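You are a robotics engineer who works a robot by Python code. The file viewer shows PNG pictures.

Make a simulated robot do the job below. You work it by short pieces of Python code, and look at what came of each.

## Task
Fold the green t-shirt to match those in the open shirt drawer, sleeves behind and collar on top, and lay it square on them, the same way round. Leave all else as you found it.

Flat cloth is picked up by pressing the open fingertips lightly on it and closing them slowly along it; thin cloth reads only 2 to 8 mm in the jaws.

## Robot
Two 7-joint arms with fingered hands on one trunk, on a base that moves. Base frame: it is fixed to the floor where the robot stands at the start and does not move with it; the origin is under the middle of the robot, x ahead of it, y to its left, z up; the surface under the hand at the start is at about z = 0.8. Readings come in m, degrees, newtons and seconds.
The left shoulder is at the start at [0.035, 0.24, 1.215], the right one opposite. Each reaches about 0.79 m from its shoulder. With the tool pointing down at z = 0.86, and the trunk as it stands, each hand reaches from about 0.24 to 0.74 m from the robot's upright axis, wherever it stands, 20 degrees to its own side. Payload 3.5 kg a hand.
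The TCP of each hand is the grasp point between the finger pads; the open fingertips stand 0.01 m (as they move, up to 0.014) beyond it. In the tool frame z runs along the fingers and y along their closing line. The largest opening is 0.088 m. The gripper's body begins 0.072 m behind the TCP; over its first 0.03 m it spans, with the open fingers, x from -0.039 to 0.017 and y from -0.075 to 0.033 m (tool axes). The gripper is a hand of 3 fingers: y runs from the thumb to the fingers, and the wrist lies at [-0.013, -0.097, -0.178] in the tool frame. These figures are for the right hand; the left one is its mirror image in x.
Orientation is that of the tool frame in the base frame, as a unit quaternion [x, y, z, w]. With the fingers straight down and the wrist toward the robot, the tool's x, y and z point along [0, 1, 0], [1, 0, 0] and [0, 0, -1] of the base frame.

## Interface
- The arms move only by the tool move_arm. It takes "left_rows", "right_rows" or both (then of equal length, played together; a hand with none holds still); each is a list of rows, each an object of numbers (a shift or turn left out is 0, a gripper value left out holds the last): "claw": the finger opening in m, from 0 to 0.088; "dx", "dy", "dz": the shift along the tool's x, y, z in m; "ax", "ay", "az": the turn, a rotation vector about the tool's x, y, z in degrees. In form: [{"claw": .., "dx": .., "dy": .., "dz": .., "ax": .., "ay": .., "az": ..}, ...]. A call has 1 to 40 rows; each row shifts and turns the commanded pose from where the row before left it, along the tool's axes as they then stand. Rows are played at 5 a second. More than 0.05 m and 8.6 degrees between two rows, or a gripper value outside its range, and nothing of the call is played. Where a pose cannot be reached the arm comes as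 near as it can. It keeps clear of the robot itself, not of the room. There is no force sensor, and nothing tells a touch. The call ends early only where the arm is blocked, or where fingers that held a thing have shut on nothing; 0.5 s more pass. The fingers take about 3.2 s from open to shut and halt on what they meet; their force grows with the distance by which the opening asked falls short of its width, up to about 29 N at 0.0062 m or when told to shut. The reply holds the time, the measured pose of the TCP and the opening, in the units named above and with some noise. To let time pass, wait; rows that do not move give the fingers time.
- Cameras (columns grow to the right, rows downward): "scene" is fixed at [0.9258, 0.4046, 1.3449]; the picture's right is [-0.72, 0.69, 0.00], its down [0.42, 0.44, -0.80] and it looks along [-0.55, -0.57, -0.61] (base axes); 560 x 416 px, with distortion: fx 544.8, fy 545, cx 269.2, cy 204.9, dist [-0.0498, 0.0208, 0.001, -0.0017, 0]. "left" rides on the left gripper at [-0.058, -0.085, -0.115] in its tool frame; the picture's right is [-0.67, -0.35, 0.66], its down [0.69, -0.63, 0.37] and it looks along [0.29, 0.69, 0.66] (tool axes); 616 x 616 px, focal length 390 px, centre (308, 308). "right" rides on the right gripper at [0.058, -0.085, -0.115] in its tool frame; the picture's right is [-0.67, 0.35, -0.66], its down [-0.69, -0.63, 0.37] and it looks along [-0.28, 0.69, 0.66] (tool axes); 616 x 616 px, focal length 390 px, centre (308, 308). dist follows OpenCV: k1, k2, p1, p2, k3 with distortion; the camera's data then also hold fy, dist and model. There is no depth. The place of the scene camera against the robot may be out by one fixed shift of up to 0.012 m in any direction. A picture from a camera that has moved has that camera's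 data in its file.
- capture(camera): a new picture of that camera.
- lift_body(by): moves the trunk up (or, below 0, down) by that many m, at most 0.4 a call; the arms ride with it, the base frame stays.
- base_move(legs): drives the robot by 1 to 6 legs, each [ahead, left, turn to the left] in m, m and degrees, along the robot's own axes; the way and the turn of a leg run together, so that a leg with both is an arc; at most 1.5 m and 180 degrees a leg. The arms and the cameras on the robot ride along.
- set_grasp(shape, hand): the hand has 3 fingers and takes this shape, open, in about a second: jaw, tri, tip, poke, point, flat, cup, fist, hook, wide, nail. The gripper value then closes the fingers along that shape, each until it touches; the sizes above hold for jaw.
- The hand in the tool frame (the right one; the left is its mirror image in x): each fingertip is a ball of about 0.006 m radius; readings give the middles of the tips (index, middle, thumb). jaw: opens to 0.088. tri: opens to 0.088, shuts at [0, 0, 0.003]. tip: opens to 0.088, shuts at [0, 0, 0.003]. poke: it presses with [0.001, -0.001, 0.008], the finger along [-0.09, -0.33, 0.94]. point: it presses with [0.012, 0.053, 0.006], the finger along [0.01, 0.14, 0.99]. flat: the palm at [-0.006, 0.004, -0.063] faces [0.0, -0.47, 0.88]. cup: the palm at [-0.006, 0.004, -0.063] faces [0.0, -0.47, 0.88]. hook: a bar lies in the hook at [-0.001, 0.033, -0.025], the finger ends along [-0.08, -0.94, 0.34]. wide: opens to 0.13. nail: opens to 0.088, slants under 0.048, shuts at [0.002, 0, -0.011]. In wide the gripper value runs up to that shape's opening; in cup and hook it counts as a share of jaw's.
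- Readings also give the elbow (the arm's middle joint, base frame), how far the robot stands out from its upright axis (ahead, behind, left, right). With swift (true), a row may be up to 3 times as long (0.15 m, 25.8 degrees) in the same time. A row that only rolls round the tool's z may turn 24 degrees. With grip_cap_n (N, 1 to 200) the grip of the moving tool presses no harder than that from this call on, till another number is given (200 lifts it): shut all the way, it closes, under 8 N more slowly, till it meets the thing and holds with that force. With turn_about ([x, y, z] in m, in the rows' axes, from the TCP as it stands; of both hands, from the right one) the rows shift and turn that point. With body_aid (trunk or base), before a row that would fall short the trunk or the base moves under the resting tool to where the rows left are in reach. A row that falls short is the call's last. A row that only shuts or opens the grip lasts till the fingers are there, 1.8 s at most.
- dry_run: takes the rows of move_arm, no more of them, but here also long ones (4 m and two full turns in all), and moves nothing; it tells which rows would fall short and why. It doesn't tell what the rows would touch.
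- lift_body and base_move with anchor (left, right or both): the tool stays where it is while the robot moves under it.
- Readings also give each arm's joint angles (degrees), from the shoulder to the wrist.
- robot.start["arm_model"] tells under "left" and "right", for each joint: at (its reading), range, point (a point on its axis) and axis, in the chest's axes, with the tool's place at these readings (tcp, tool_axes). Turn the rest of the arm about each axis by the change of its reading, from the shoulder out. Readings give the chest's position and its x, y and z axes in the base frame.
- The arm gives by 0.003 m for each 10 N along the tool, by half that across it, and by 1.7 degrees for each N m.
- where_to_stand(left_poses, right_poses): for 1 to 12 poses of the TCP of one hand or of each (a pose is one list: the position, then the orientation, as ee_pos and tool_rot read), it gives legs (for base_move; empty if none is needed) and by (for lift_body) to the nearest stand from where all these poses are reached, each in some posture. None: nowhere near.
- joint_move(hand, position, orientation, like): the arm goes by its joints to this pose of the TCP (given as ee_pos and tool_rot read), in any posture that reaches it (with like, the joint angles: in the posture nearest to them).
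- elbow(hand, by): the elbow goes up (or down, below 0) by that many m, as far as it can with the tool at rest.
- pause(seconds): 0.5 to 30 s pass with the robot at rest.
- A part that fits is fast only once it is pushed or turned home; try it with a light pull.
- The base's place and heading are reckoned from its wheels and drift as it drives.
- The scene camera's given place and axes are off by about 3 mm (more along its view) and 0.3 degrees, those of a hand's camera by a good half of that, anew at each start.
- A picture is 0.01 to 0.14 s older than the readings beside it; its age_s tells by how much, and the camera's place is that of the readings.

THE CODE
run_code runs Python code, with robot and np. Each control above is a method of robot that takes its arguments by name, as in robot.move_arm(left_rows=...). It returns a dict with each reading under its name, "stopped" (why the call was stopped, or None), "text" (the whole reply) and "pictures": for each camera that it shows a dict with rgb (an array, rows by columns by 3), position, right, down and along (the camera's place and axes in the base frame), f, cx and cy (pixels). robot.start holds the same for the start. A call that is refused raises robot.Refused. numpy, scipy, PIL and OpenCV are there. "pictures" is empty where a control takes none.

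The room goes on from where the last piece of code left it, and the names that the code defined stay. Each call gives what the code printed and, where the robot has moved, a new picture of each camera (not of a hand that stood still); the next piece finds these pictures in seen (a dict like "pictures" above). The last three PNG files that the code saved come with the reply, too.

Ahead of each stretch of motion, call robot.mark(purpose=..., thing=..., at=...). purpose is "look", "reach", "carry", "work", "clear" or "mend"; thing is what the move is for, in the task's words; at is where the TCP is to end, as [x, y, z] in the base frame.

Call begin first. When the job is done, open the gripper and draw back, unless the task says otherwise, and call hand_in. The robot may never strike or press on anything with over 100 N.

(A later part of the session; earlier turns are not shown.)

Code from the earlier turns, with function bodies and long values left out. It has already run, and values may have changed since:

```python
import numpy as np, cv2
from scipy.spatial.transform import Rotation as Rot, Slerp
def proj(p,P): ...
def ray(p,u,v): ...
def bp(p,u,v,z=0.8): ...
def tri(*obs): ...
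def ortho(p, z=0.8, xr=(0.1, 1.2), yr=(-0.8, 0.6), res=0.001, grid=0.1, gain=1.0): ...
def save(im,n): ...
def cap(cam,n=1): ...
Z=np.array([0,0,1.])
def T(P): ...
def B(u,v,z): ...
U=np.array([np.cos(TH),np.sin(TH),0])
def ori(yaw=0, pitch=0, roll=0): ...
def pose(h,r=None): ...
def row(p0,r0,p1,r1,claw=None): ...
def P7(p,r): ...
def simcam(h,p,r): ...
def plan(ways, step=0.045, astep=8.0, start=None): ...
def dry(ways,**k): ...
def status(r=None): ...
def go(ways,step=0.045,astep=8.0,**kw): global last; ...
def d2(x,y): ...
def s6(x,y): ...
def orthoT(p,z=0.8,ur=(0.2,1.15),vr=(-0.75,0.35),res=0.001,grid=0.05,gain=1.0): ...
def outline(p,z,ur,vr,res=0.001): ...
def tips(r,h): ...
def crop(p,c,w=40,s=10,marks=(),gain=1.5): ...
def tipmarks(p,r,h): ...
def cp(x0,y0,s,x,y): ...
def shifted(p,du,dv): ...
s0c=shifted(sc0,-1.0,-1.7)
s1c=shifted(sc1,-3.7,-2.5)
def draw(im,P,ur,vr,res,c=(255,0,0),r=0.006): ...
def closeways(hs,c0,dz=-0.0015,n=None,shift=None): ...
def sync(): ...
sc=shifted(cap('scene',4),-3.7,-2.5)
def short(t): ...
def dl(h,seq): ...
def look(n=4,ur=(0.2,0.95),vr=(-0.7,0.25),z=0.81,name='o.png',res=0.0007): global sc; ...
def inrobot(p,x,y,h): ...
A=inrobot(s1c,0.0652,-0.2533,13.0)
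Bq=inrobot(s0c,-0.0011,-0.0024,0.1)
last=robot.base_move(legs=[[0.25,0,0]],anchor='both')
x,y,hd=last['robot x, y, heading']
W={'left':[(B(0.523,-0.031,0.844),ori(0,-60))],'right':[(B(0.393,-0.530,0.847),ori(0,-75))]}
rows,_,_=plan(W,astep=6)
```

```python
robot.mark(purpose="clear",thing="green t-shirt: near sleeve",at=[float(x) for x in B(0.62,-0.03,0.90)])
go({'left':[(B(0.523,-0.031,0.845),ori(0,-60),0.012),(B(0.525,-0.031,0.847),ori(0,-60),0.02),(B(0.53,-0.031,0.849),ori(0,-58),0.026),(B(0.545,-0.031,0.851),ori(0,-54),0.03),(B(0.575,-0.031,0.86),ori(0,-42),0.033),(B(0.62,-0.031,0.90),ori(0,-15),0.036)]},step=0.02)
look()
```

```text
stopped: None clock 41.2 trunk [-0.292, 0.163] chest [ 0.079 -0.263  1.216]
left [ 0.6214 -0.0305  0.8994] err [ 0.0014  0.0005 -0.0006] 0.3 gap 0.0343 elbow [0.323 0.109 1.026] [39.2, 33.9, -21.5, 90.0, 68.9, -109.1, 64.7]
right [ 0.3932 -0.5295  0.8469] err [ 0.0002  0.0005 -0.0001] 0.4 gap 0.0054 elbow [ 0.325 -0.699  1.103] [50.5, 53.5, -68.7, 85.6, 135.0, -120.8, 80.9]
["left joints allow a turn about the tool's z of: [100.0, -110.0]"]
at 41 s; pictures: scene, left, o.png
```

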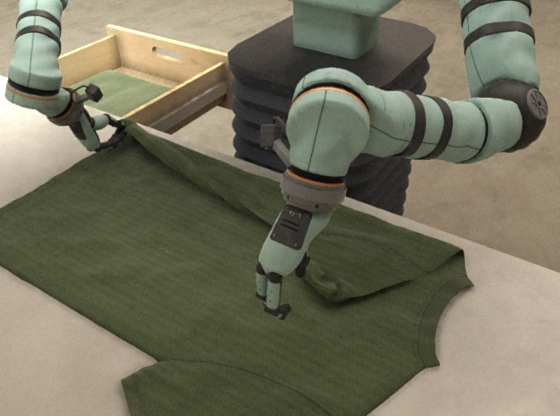

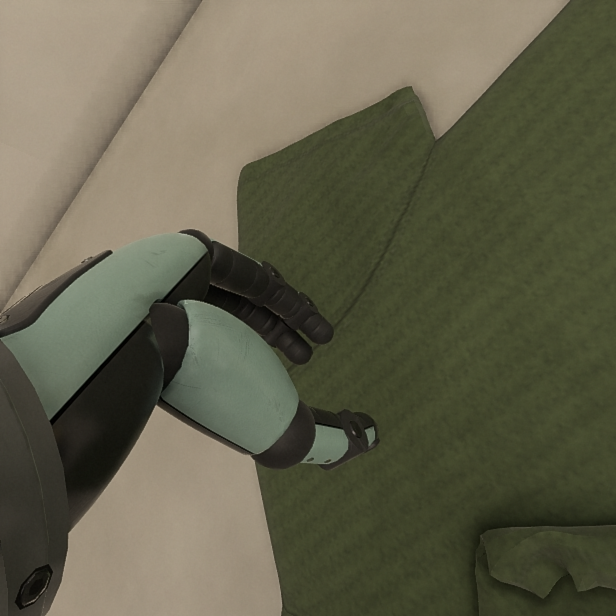

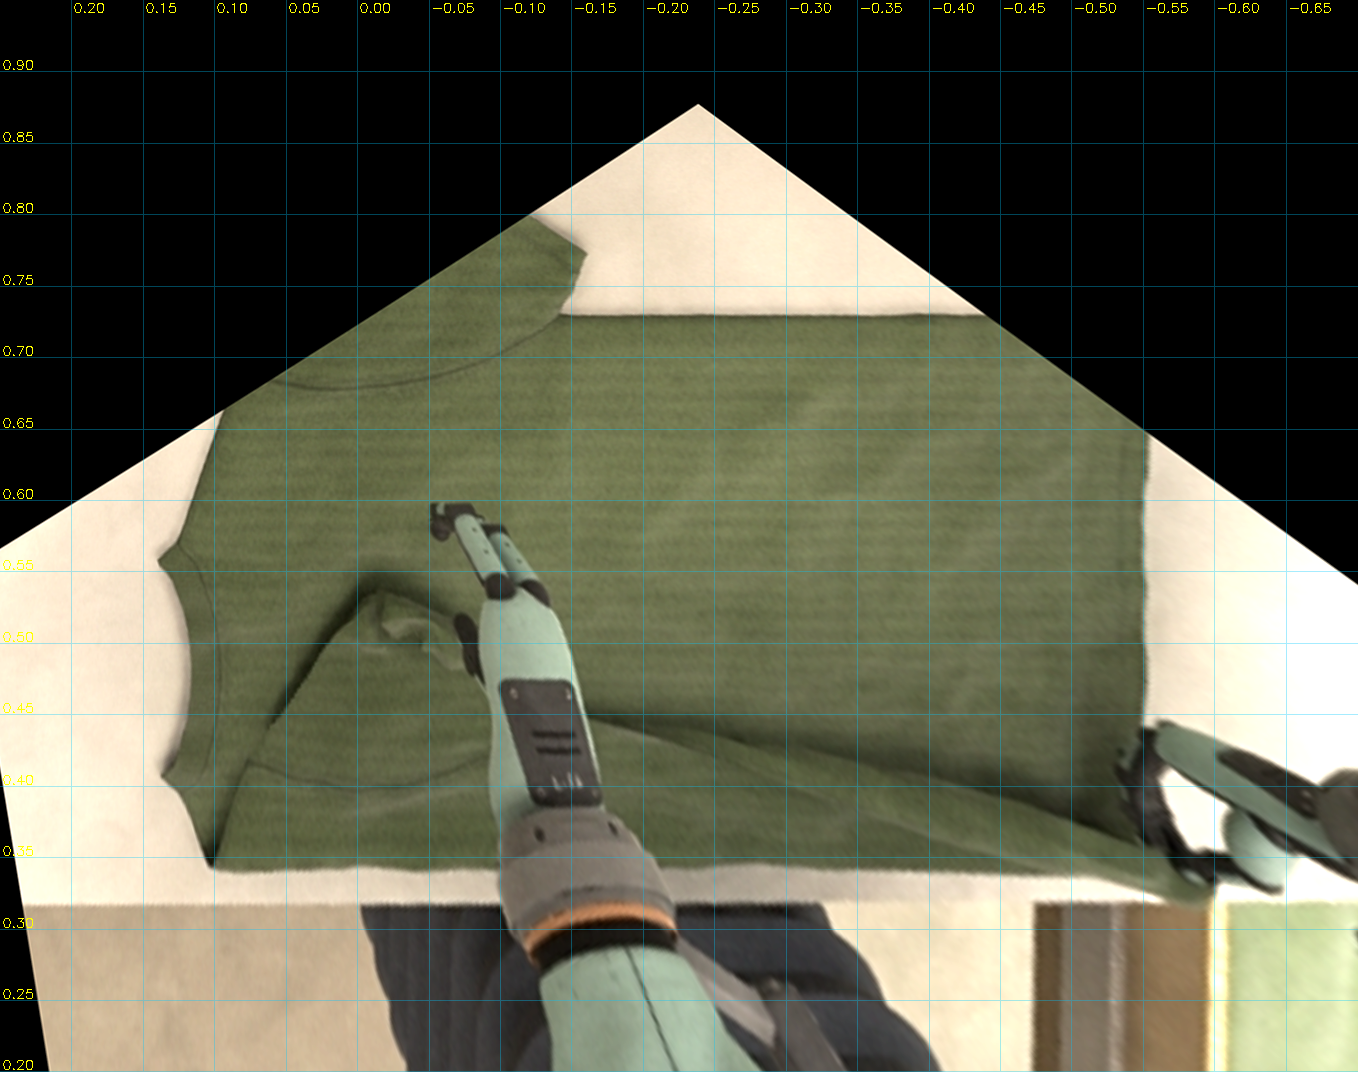

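```python
robot.mark(purpose="clear",thing="green t-shirt: near hem corner",at=[float(x) for x in B(0.50,-0.53,0.90)])
go({'right':[(B(0.405,-0.530,0.848),ori(0,-78)),(B(0.408,-0.530,0.85),ori(0,-78),0.012),(B(0.411,-0.53,0.853),ori(0,-78),0.02),(B(0.418,-0.53,0.855),ori(0,-75),0.026),(B(0.435,-0.53,0.857),ori(0,-68),0.03),(B(0.465,-0.53,0.865),ori(0,-52),0.033),(B(0.50,-0.53,0.90),ori(0,-25),0.036)]},step=0.02)
look()
```

```text
stopped: None clock 44.0 trunk [-0.292, 0.163] chest [ 0.079 -0.263  1.217]
left [ 0.6215 -0.0306  0.8994] err [ 0.0015  0.0004 -0.0006] 0.3 gap 0.0343 elbow [0.323 0.109 1.027] [39.1, 33.8, -21.6, 89.8, 68.8, -108.9, 64.6]
right [ 0.5006 -0.5291  0.9006] err [0.0006 0.0009 0.0006] 0.5 gap 0.0338 elbow [ 0.283 -0.745  1.129] [43.3, 64.7, -48.8, 111.6, 90.1, -94.8, 79.9]
["right joints allow a turn about the tool's z of: [110.0, -110.0]"]
at 44 s; pictures: scene, right, o.png
```

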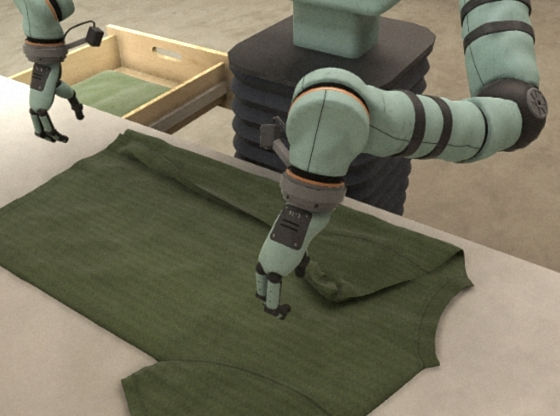

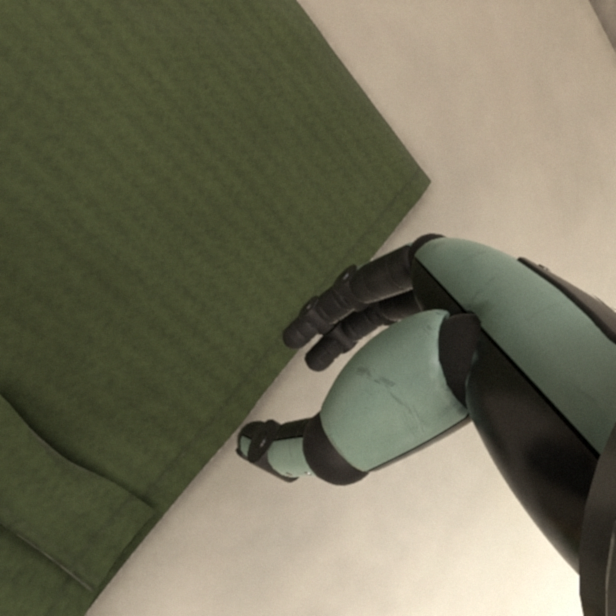

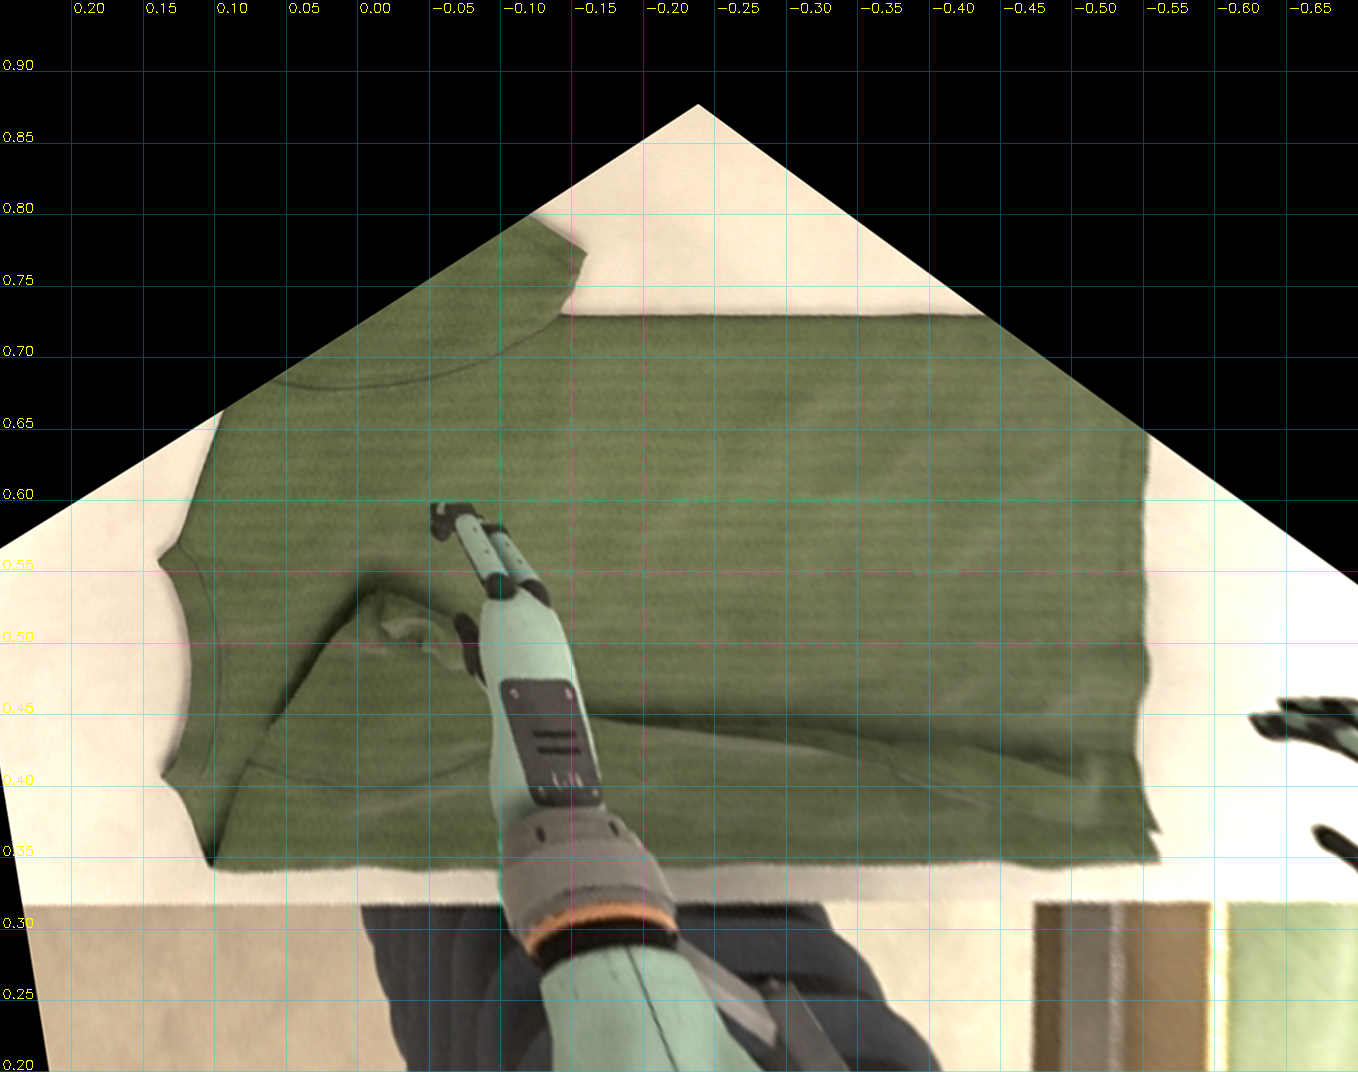

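```python
S4={'left':cap('left',3),'right':cap('right',3),'scene':cap('scene',4)}
print('far hem',np.round(T(bp(S4['right'],431,181,0.804)),4),'edge',np.round(T(bp(S4['right'],297,0,0.804)),4))
for n,x,y in[('tip',241,167),('low',410,87),('armpit',436,141),('edge',570,0),('top edge',238,230),('shoulder edge',256,465),('neck',281,612)]:
    print(n,np.round(T(bp(S4['left'],x,y,0.804)),4))
print('scene low',np.round(T(bp(sc,121,381,0.804)),4),'armpit',np.round(T(bp(sc,159,361,0.804)),4),'neck',np.round(T(bp(sc,421,367,0.804)),4))
a=orthoT(S4['left'],0.805,(0.45,0.95),(-0.25,0.2),0.0007,gain=1.8)
b=orthoT(S4['right'],0.805,(0.33,0.83),(-0.7,-0.25),0.0007,gain=1.4)
save(np.hstack([a[:714,:642],b[:714,:642]]),'h.png')
for u in(0.80,0.82,0.84):
  for pit in(0,8): print(u,pit,dl('left',[(B(u,-0.035,0.81),ori(0,pit))]))
print(dl('right',[(B(0.70,-0.53,0.81),ori(0,0))]))
```

```text
far hem [ 0.7244 -0.5582  0.804 ] edge [ 0.7249 -0.3929  0.804 ]
tip [ 0.8617 -0.0355  0.804 ]
low [ 0.7741 -0.1635  0.804 ]
armpit [ 0.7273 -0.146   0.804 ]
edge [ 0.727  -0.2452  0.804 ]
top edge [0.8137 0.0012 0.804 ]
shoulder edge [0.6476 0.0924 0.804 ]
neck [0.565  0.1249 0.804 ]
scene low [ 0.7715 -0.1626  0.804 ] armpit [ 0.7267 -0.1443  0.804 ] neck [0.5673 0.1222 0.804 ]
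0.8 0 left hand would fall short: row 1 (row 1: the arm is stretched; short by 0.029 m and 2.0 degrees; the last pose is in reach with the trunk moved by -0.1 m; with body_aid 
0.8 8 left hand would fall short: row 1 (row 1: the arm is stretched; short by 0.01 m and 1.0 degrees; the last pose is in reach with the trunk moved by -0.1 m; with body_aid t
0.82 0 left hand would fall short: row 1 (row 1: the arm is stretched; short by 0.05 m and 3.0 degrees; the last pose is in reach with the trunk moved by -0.15 m; with body_aid 
0.82 8 left hand would fall short: row 1 (row 1: the arm is stretched; short by 0.033 m and 3.0 degrees; the last pose is in reach with the trunk moved by -0.1 m; with body_aid 
0.84 0 left hand would fall short: row 1 (row 1: the arm is stretched; short by 0.071 m and 4.0 degrees; the last pose is in reach with the trunk moved by -0.2 m; with body_aid 
0.84 8 left hand would fall short: row 1 (row 1: the arm is stretched; short by 0.055 m and 6.0 degrees; the last pose is in reach with the trunk moved by -0.15 m; with body_aid
every row is in reach
at 44 s; pictures: scene, h.png
```

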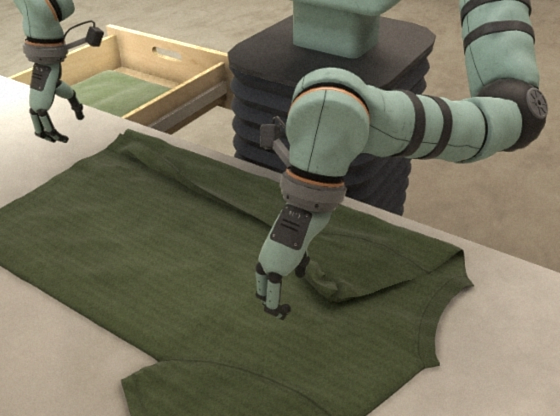

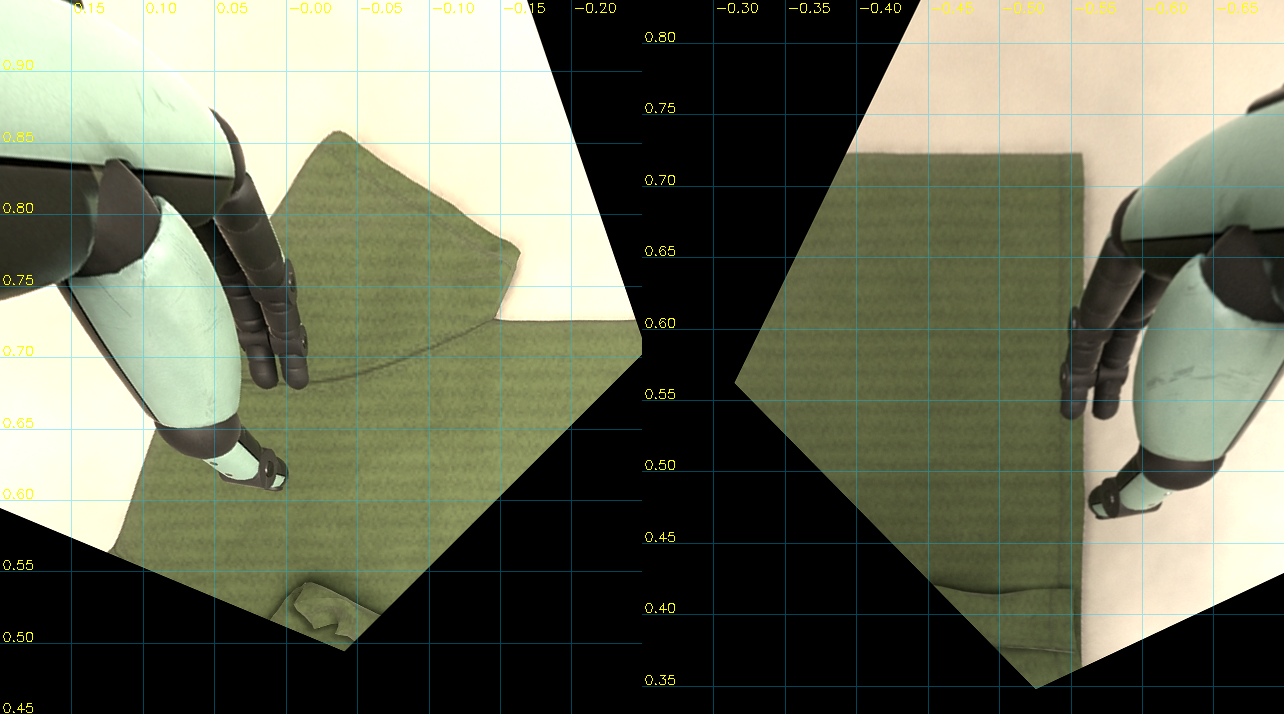

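```python
robot.mark(purpose="reach",thing="green t-shirt: far sleeve and far hem corner",at=[float(x) for x in B(0.815,-0.036,0.81)])
last=robot.lift_body(by=-0.11,anchor='both')
status(); print(last['chest axes'],last['stands out']); sync()
for u in(0.81,0.82,0.83):
  for pit in(0,6): print(u,pit,dl('left',[(B(u,-0.035,0.809),ori(0,pit))]))
```

```text
stopped: None clock 46.4 trunk [-0.182, 0.273] chest [ 0.116 -0.263  1.103]
left [ 0.6207 -0.03    0.9003] err [0.0007 0.001  0.0003] 0.2 gap 0.0343 elbow [0.379 0.142 0.957] [51.6, 44.7, -17.1, 106.2, 96.9, -135.0, 89.2]
right [ 0.5002 -0.5295  0.9011] err [0.0002 0.0005 0.0011] 0.2 gap 0.0338 elbow [ 0.308 -0.769  1.089] [58.0, 79.9, -41.6, 126.0, 111.9, -105.1, 91.2]
[[0.9555, 0.2191, -0.1976], [-0.2235, 0.9747, 0.0003], [0.1926, 0.0439, 0.9803]] [0.59, 0.26, 0.48, 0.57]
0.81 0 every row is in reach
0.81 6 every row is in reach
0.82 0 every row is in reach
0.82 6 every row is in reach
0.83 0 every row is in reach
0.83 6 every row is in reach
at 46 s; pictures: scene
```

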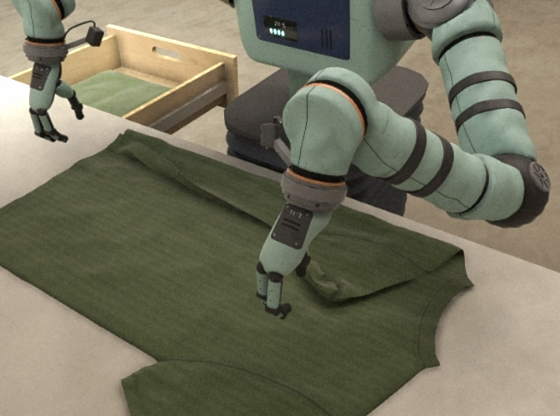

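```python
go({'left':[(B(0.79,-0.037,0.865),ori(0,0),0.031),(B(0.823,-0.038,0.828),ori(0,0),0.031)],'right':[(B(0.675,-0.538,0.865),ori(0,-3),0.031),(B(0.698,-0.539,0.828),ori(0,0),0.031)]},step=[0.035,0.025])
def handview(specs,name='h.png',half=0.1,res=0.0003,z=0.805):
    ims=[]
    for h in specs:
        p=cap(h,2); c=T(pose(h)[0]); ur=(c[0]-half,c[0]+half); vr=(c[1]-half,c[1]+half)
        a=orthoT(p,z,ur,vr,res,0.02,gain=2.0 if h=='left' else 1.6); draw(a,T(tips(last,h)),ur,vr,res); n=int(2*half/res)-1; ims.append(a[:n,:n])
        print(h,'tips',np.round(T(tips(last,h)),4).tolist())
    save(np.hstack(ims),name)
handview(('left','right'))
```

```text
stopped: None clock 48.6 trunk [-0.182, 0.273] chest [ 0.117 -0.263  1.103]
left [ 0.8238 -0.0392  0.8278] err [ 0.0008 -0.0012 -0.0002] 0.4 gap 0.0305 elbow [0.443 0.039 0.982] [68.2, 27.8, -21.4, 50.5, 51.0, -75.3, 39.8]
right [ 0.6973 -0.538   0.8266] err [-0.0007  0.001  -0.0014] 0.4 gap 0.0302 elbow [ 0.358 -0.709  0.994] [54.2, 56.6, -40.1, 93.9, 66.9, -78.9, 65.5]
["left joints allow a turn about the tool's z of: [30.0, -50.0]", "right joints allow a turn about the tool's z of: [80.0, -100.0]"]
left tips [[0.846, -0.0435, 0.8243], [0.8449, -0.0303, 0.8249], [0.8022, -0.0387, 0.8251]]
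right tips [[0.7182, -0.5321, 0.8224], [0.7177, -0.547, 0.8239], [0.6748, -0.5386, 0.8234]]
at 49 s; pictures: scene, right, left, h.png
```

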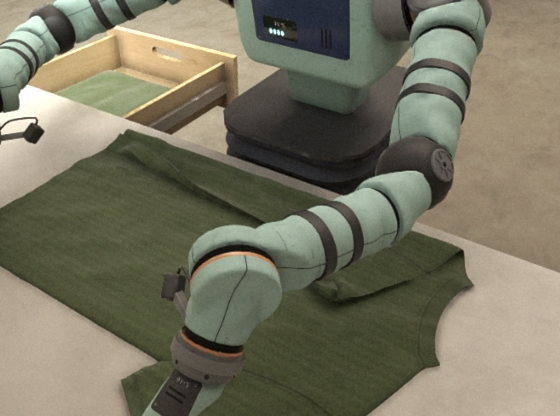

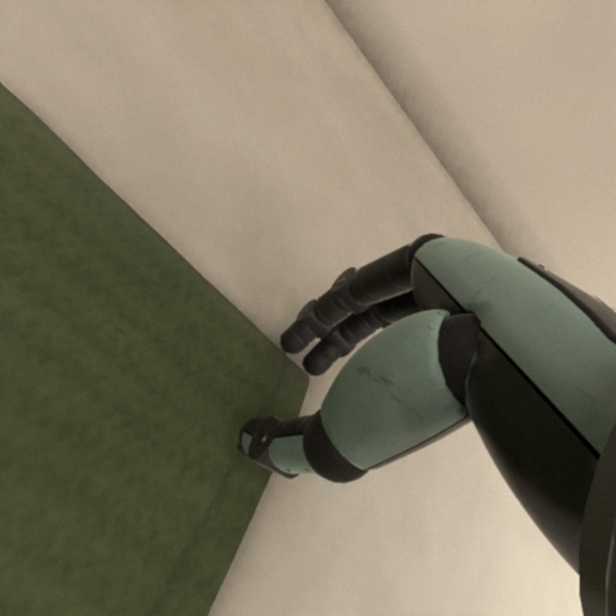

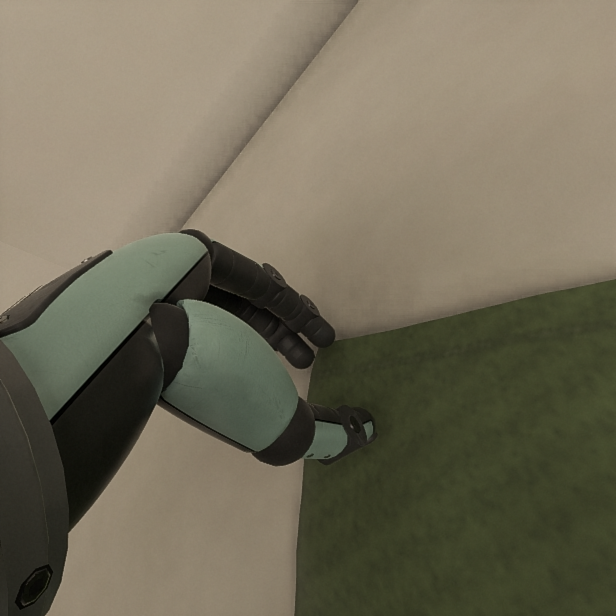

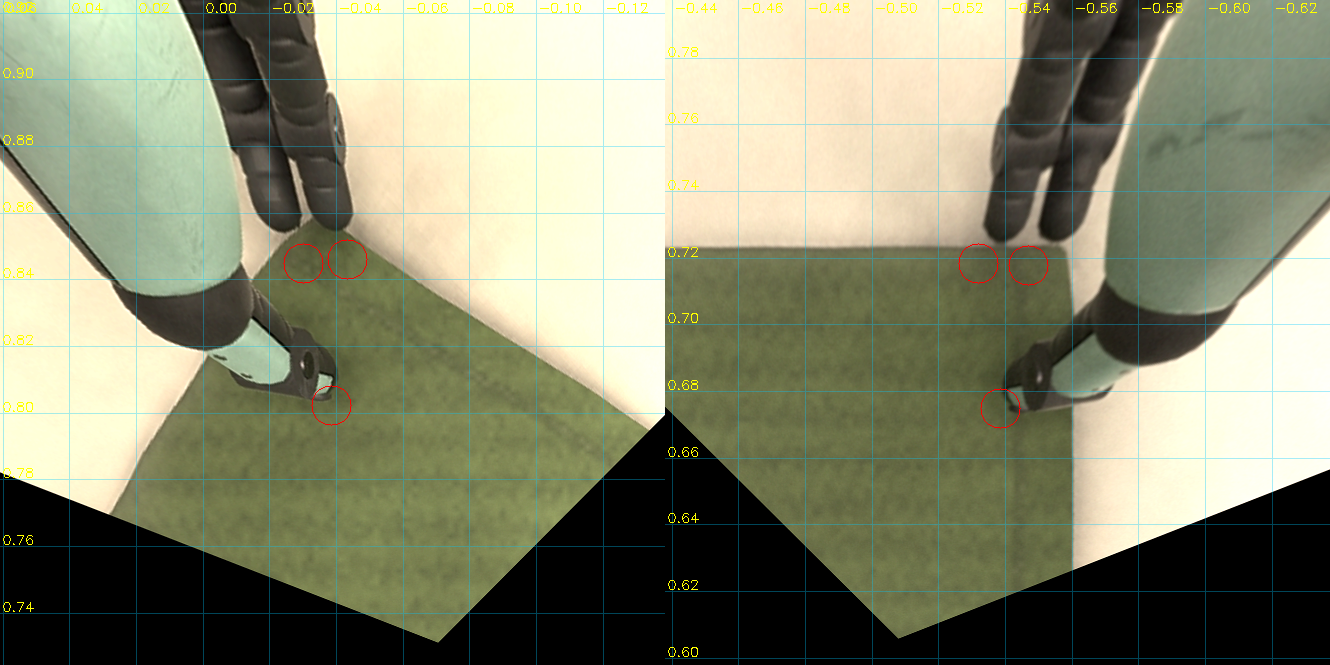

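```python
robot.mark(purpose="work",thing="green t-shirt: pinch far sleeve and far hem corner",at=[float(x) for x in B(0.812,-0.037,0.81)])
pl,pr=B(0.822,-0.037,0.8096),B(0.698,-0.540,0.8106)
W={'left':[(pl+Z*0.006,ori()),(pl,ori()),(pl,ori())],'right':[(pr+Z*0.006,ori()),(pr,ori()),(pr,ori())]}
n=8
for h,p in(('left',pl),('right',pr)):
    W[h]+=[(p-Z*0.0006-U*0.011*(i+1)/n,ori(),max(0,0.031*(1-(i+1)/n))) for i in range(n)]+[(p-Z*0.0006-U*0.011,ori(),0.0)]*2
go(W,step=0.007)
handview(('left','right'))
```

```text
stopped: None clock 51.9 trunk [-0.182, 0.273] chest [ 0.115 -0.263  1.103]
left [ 0.8117 -0.0379  0.8114] err [ 0.0007 -0.0009  0.0024] 0.6 gap 0.0021 elbow [0.433 0.046 0.966] [64.6, 28.2, -21.5, 54.5, 49.9, -75.0, 41.2]
right [ 0.686  -0.5396  0.8104] err [-0.001   0.0004  0.0004] 0.3 gap 0.0035 elbow [ 0.349 -0.713  0.986] [51.4, 56.8, -40.2, 95.4, 64.4, -77.2, 66.1]
["left joints allow a turn about the tool's z of: [40.0, -50.0]", "right joints allow a turn about the tool's z of: [120.0, -110.0]"]
left tips [[0.8172, -0.0443, 0.8086], [0.8168, -0.0322, 0.8092], [0.8093, -0.0383, 0.8112]]
right tips [[0.6932, -0.5345, 0.8076], [0.693, -0.5491, 0.8084], [0.6846, -0.5411, 0.8121]]
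at 52 s; pictures: scene, right, left, h.png
```

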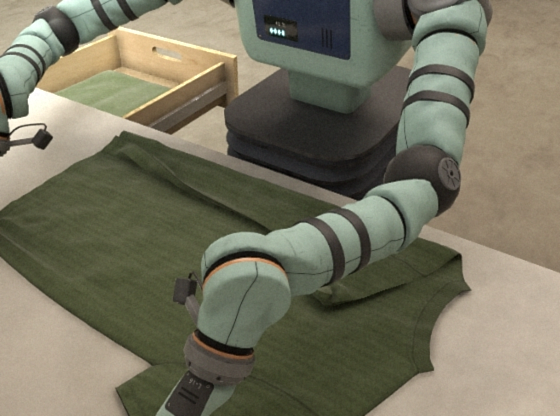

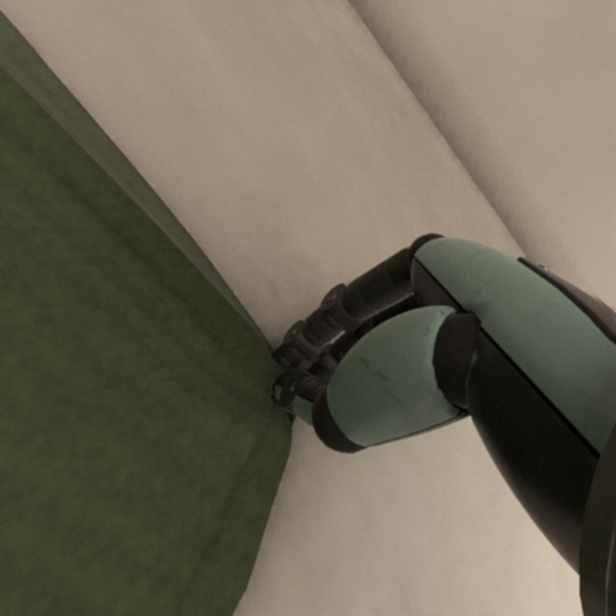

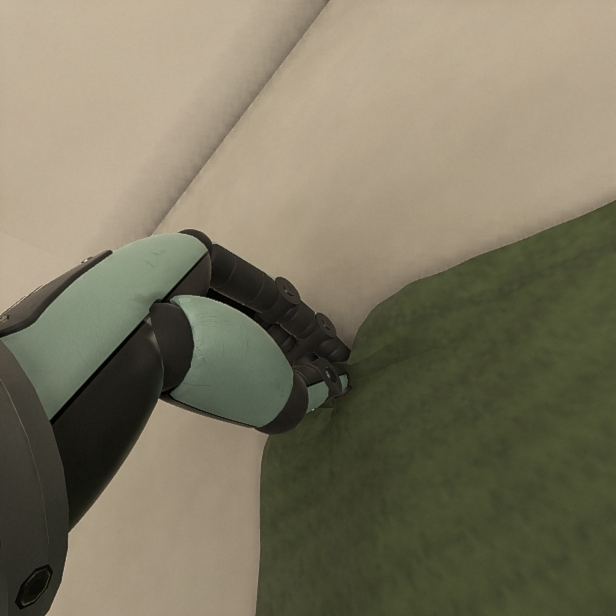

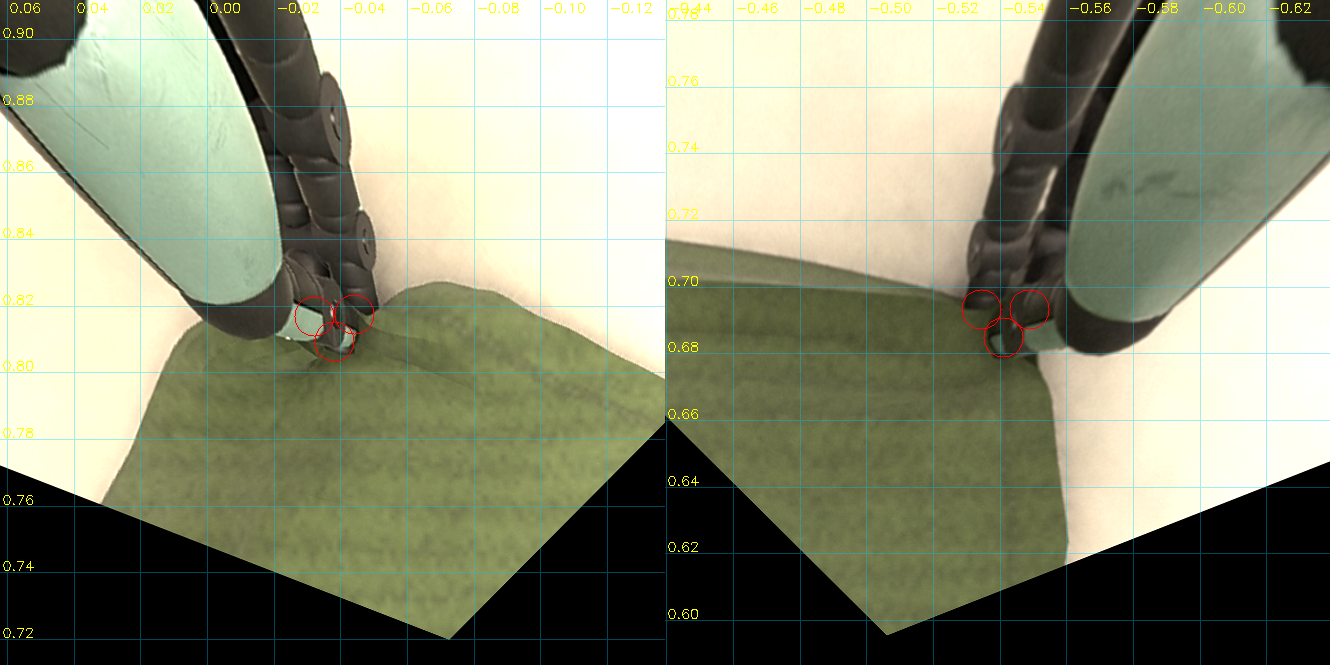

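```python
look()
for pl_,pr_ in[(0,30),(15,45),(30,60)]:
    print('L',pl_,dl('left',[(B(0.78,-0.038,0.90),ori()),(B(0.70,-0.038,0.965),ori()),(B(0.62,-0.038,0.975),ori(0,pl_/3)),(B(0.53,-0.038,0.94),ori(0,pl_/2)),(B(0.47,-0.038,0.89),ori(0,pl_)),(B(0.445,-0.038,0.845),ori(0,pl_))]))
    print('R',pr_,dl('right',[(B(0.67,-0.54,0.86),ori()),(B(0.62,-0.54,0.875),ori(0,pr_/2)),(B(0.58,-0.54,0.86),ori(0,pr_*0.8)),(B(0.56,-0.54,0.835),ori(0,pr_))]))
```

```text
L 0 left hand would fall short: row 5, 6 (row 5: joint 4, 6 at its end (1 is at the shoulder); short by 0.04 m and 0.0 degrees; the last pose is in reach with the trunk moved
R 30 every row is in reach
L 15 left hand would fall short: row 5, 6 (row 5: joint 4 at its end (1 is at the shoulder); short by 0.072 m and 7.0 degrees; the last pose is in reach with the trunk moved b
R 45 every row is in reach
L 30 left hand would fall short: row 4, 5, 6 (row 4: joint 4 at its end (1 is at the shoulder); short by 0.013 m and 1.0 degrees; the last pose is in reach with the trunk move
R 60 every row is in reach
at 52 s; pictures: scene, o.png
```

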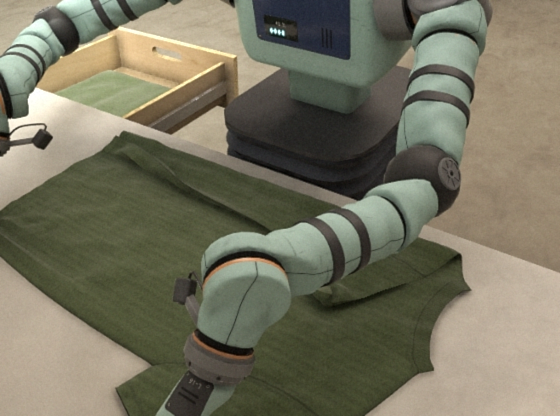

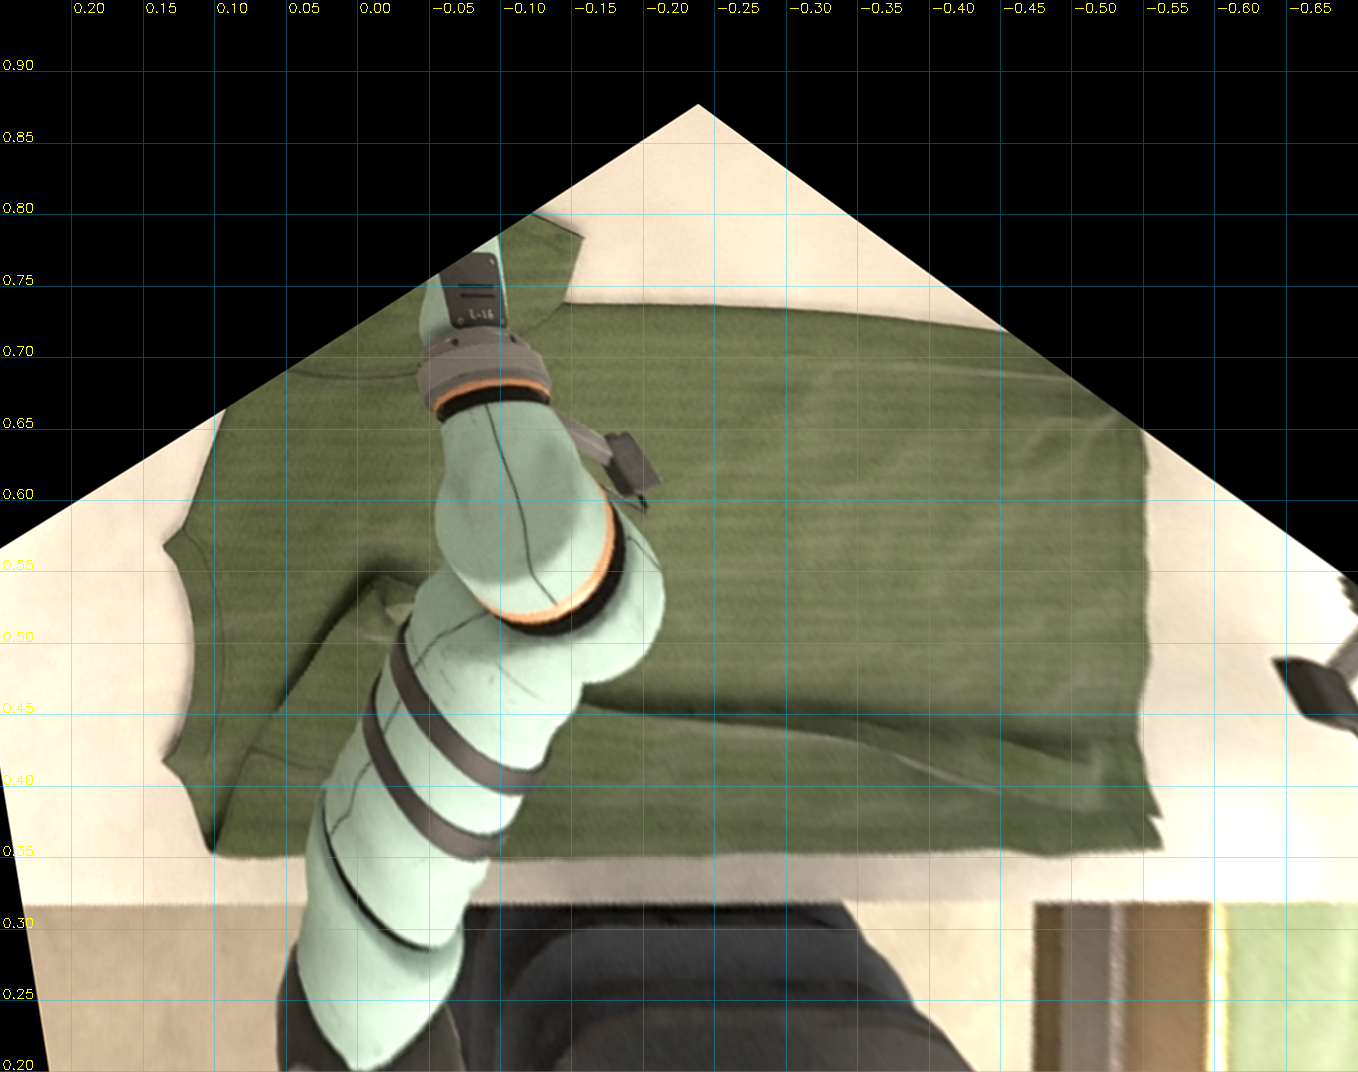

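```python
robot.mark(purpose="work",thing="green t-shirt: fold the far side and sleeve over the back",at=[float(x) for x in B(0.42,-0.038,0.845)])
Lw=[(0.808,0.826),(0.792,0.868),(0.758,0.915),(0.715,0.95),(0.665,0.972),(0.61,0.977),(0.56,0.965)]
Rw=[(0.685,0.817),(0.679,0.831),(0.668,0.846),(0.653,0.859),(0.634,0.868),(0.613,0.872),(0.594,0.869)]
W={'left':[(B(u,-0.038,z),ori(0,0)) for i,(u,z) in enumerate(Lw)],'right':[(B(u,-0.541,z),ori(0,25*max(0,i-1)/5)) for i,(u,z) in enumerate(Rw)]}
dry(W,step=0.022)
go(W,step=[0.008]+[0.022]*6)
```

```text
{'left': 19, 'right': 19}
every row is in reach
stopped: None clock 56.9 trunk [-0.182, 0.273] chest [ 0.116 -0.263  1.103]
left [ 0.5604 -0.0383  0.9634] err [ 0.0004 -0.0003 -0.0016] 0.4 gap 0.0018 elbow [0.353 0.18  0.972] [47.4, 52.9, -12.2, 131.9, 100.5, -138.5, 104.9]
right [ 0.5932 -0.5404  0.8679] err [-0.0008  0.0006 -0.0011] 0.4 gap 0.0025 elbow [ 0.242 -0.772  0.986] [25.2, 69.2, -27.6, 131.6, 30.8, -72.3, 88.4]
["left joints allow a turn about the tool's z of: [120.0, -40.0]", "right joints allow a turn about the tool's z of: [120.0, -50.0]"]
at 57 s; pictures: scene, right, left
```

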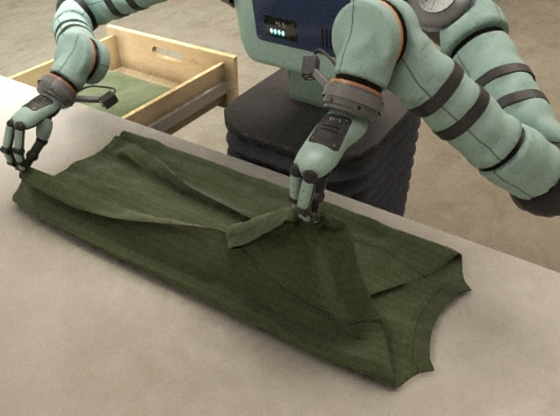

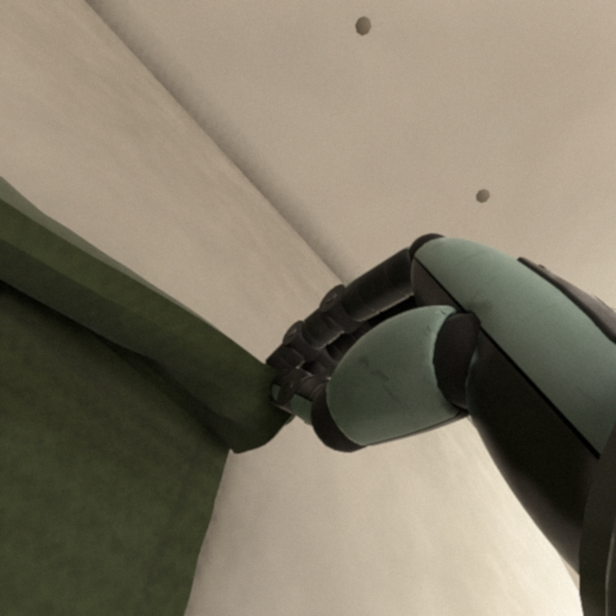

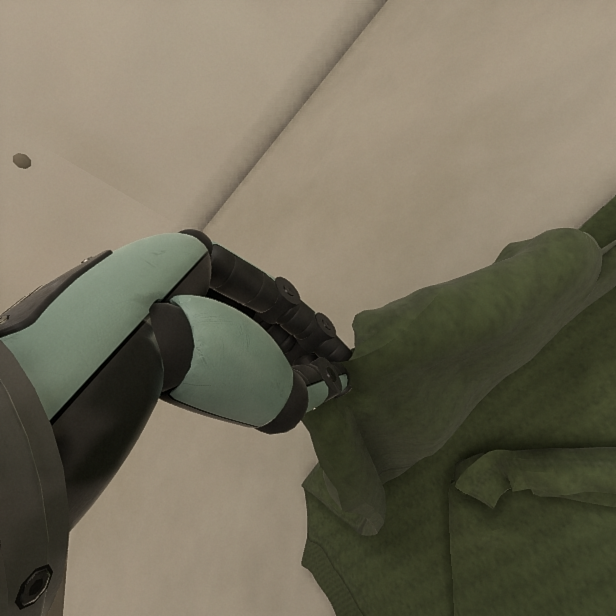

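```python
last=robot.base_move(legs=[[-0.065,-0.17,0]],anchor='both')
status(); x,y,hd=last['robot x, y, heading']; print(T(np.array([x,y,0])),hd)
sync()
Lw=[(0.51,0.935),(0.468,0.895),(0.44,0.862),(0.428,0.848)]
Rw=[(0.576,0.862),(0.562,0.852),(0.553,0.843),(0.549,0.836)]
W={'left':[(B(u,-0.038,z),ori(0,7*(i+1))) for i,(u,z) in enumerate(Lw)],'right':[(B(u,-0.541,z),ori(0,25+6*(i+1))) for i,(u,z) in enumerate(Rw)]}
dry(W,step=0.02)
```

```text
stopped: None clock 62.1 trunk [-0.182, 0.272] chest [ 0.052 -0.429  1.102]
left [ 0.5619 -0.0342  0.9641] err [ 0.0019  0.0038 -0.0009] 0.5 gap 0.0018 elbow [0.262 0.011 0.939] [39.6, 47.4, 16.1, 106.3, 89.8, -128.6, 57.1]
right [ 0.5953 -0.5368  0.8678] err [ 0.0013  0.0042 -0.0012] 0.2 gap 0.0025 elbow [ 0.298 -0.793  0.906] [48.0, 34.4, -41.5, 114.7, 27.6, -96.2, 89.6]
[ 0.02156274 -0.43022076  0.        ] 13.2
{'left': 10, 'right': 10}
every row is in reach
at 63 s; pictures: scene, right, left
```

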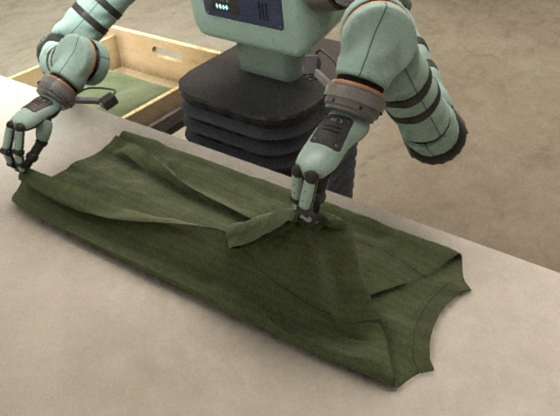

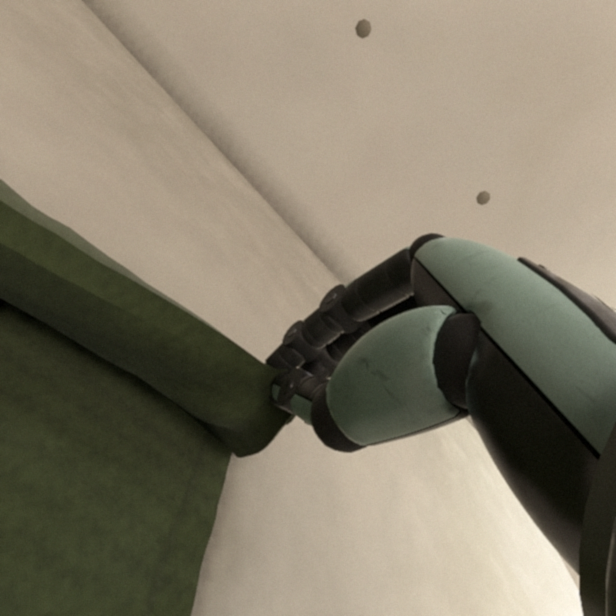

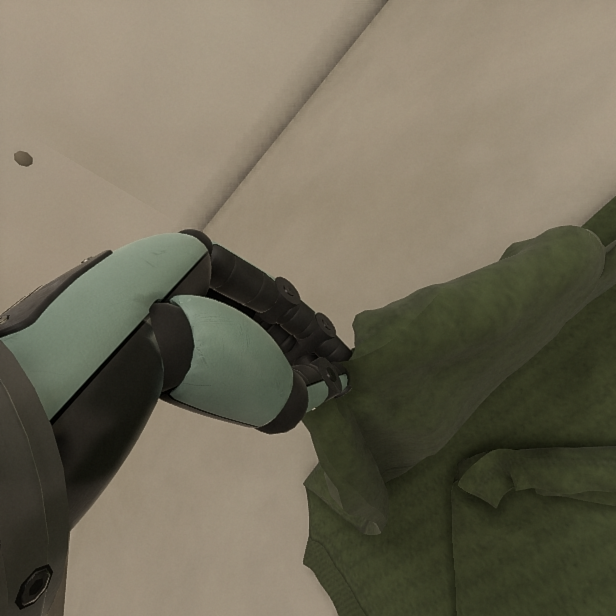

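```python
W={'left':[(B(u,-0.035,z),ori(0,5*(i+1))) for i,(u,z) in enumerate(Lw)],'right':[(B(u,-0.539,z),ori(0,25+2*(i+1))) for i,(u,z) in enumerate(Rw)]}
go(W,step=0.02); look(z=0.808)
```

```text
stopped: None clock 66.3 trunk [-0.182, 0.272] chest [ 0.051 -0.43   1.103]
left [ 0.4277 -0.0361  0.8488] err [-0.0003 -0.0011  0.0008] 0.3 gap 0.0017 elbow [ 0.058 -0.097  0.81 ] [0.1, 14.6, 35.6, 136.5, 66.0, -92.1, 15.7]
right [ 0.549  -0.5393  0.8358] err [-0.     -0.0003 -0.0002] 0.1 gap 0.0024 elbow [ 0.252 -0.809  0.879] [38.2, 36.2, -48.4, 121.5, 7.8, -91.8, 95.6]
["left joints allow a turn about the tool's z of: [270.0, -50.0]", "right joints allow a turn about the tool's z of: [70.0, -110.0]"]
at 66 s; pictures: scene, right, left, o.png
```

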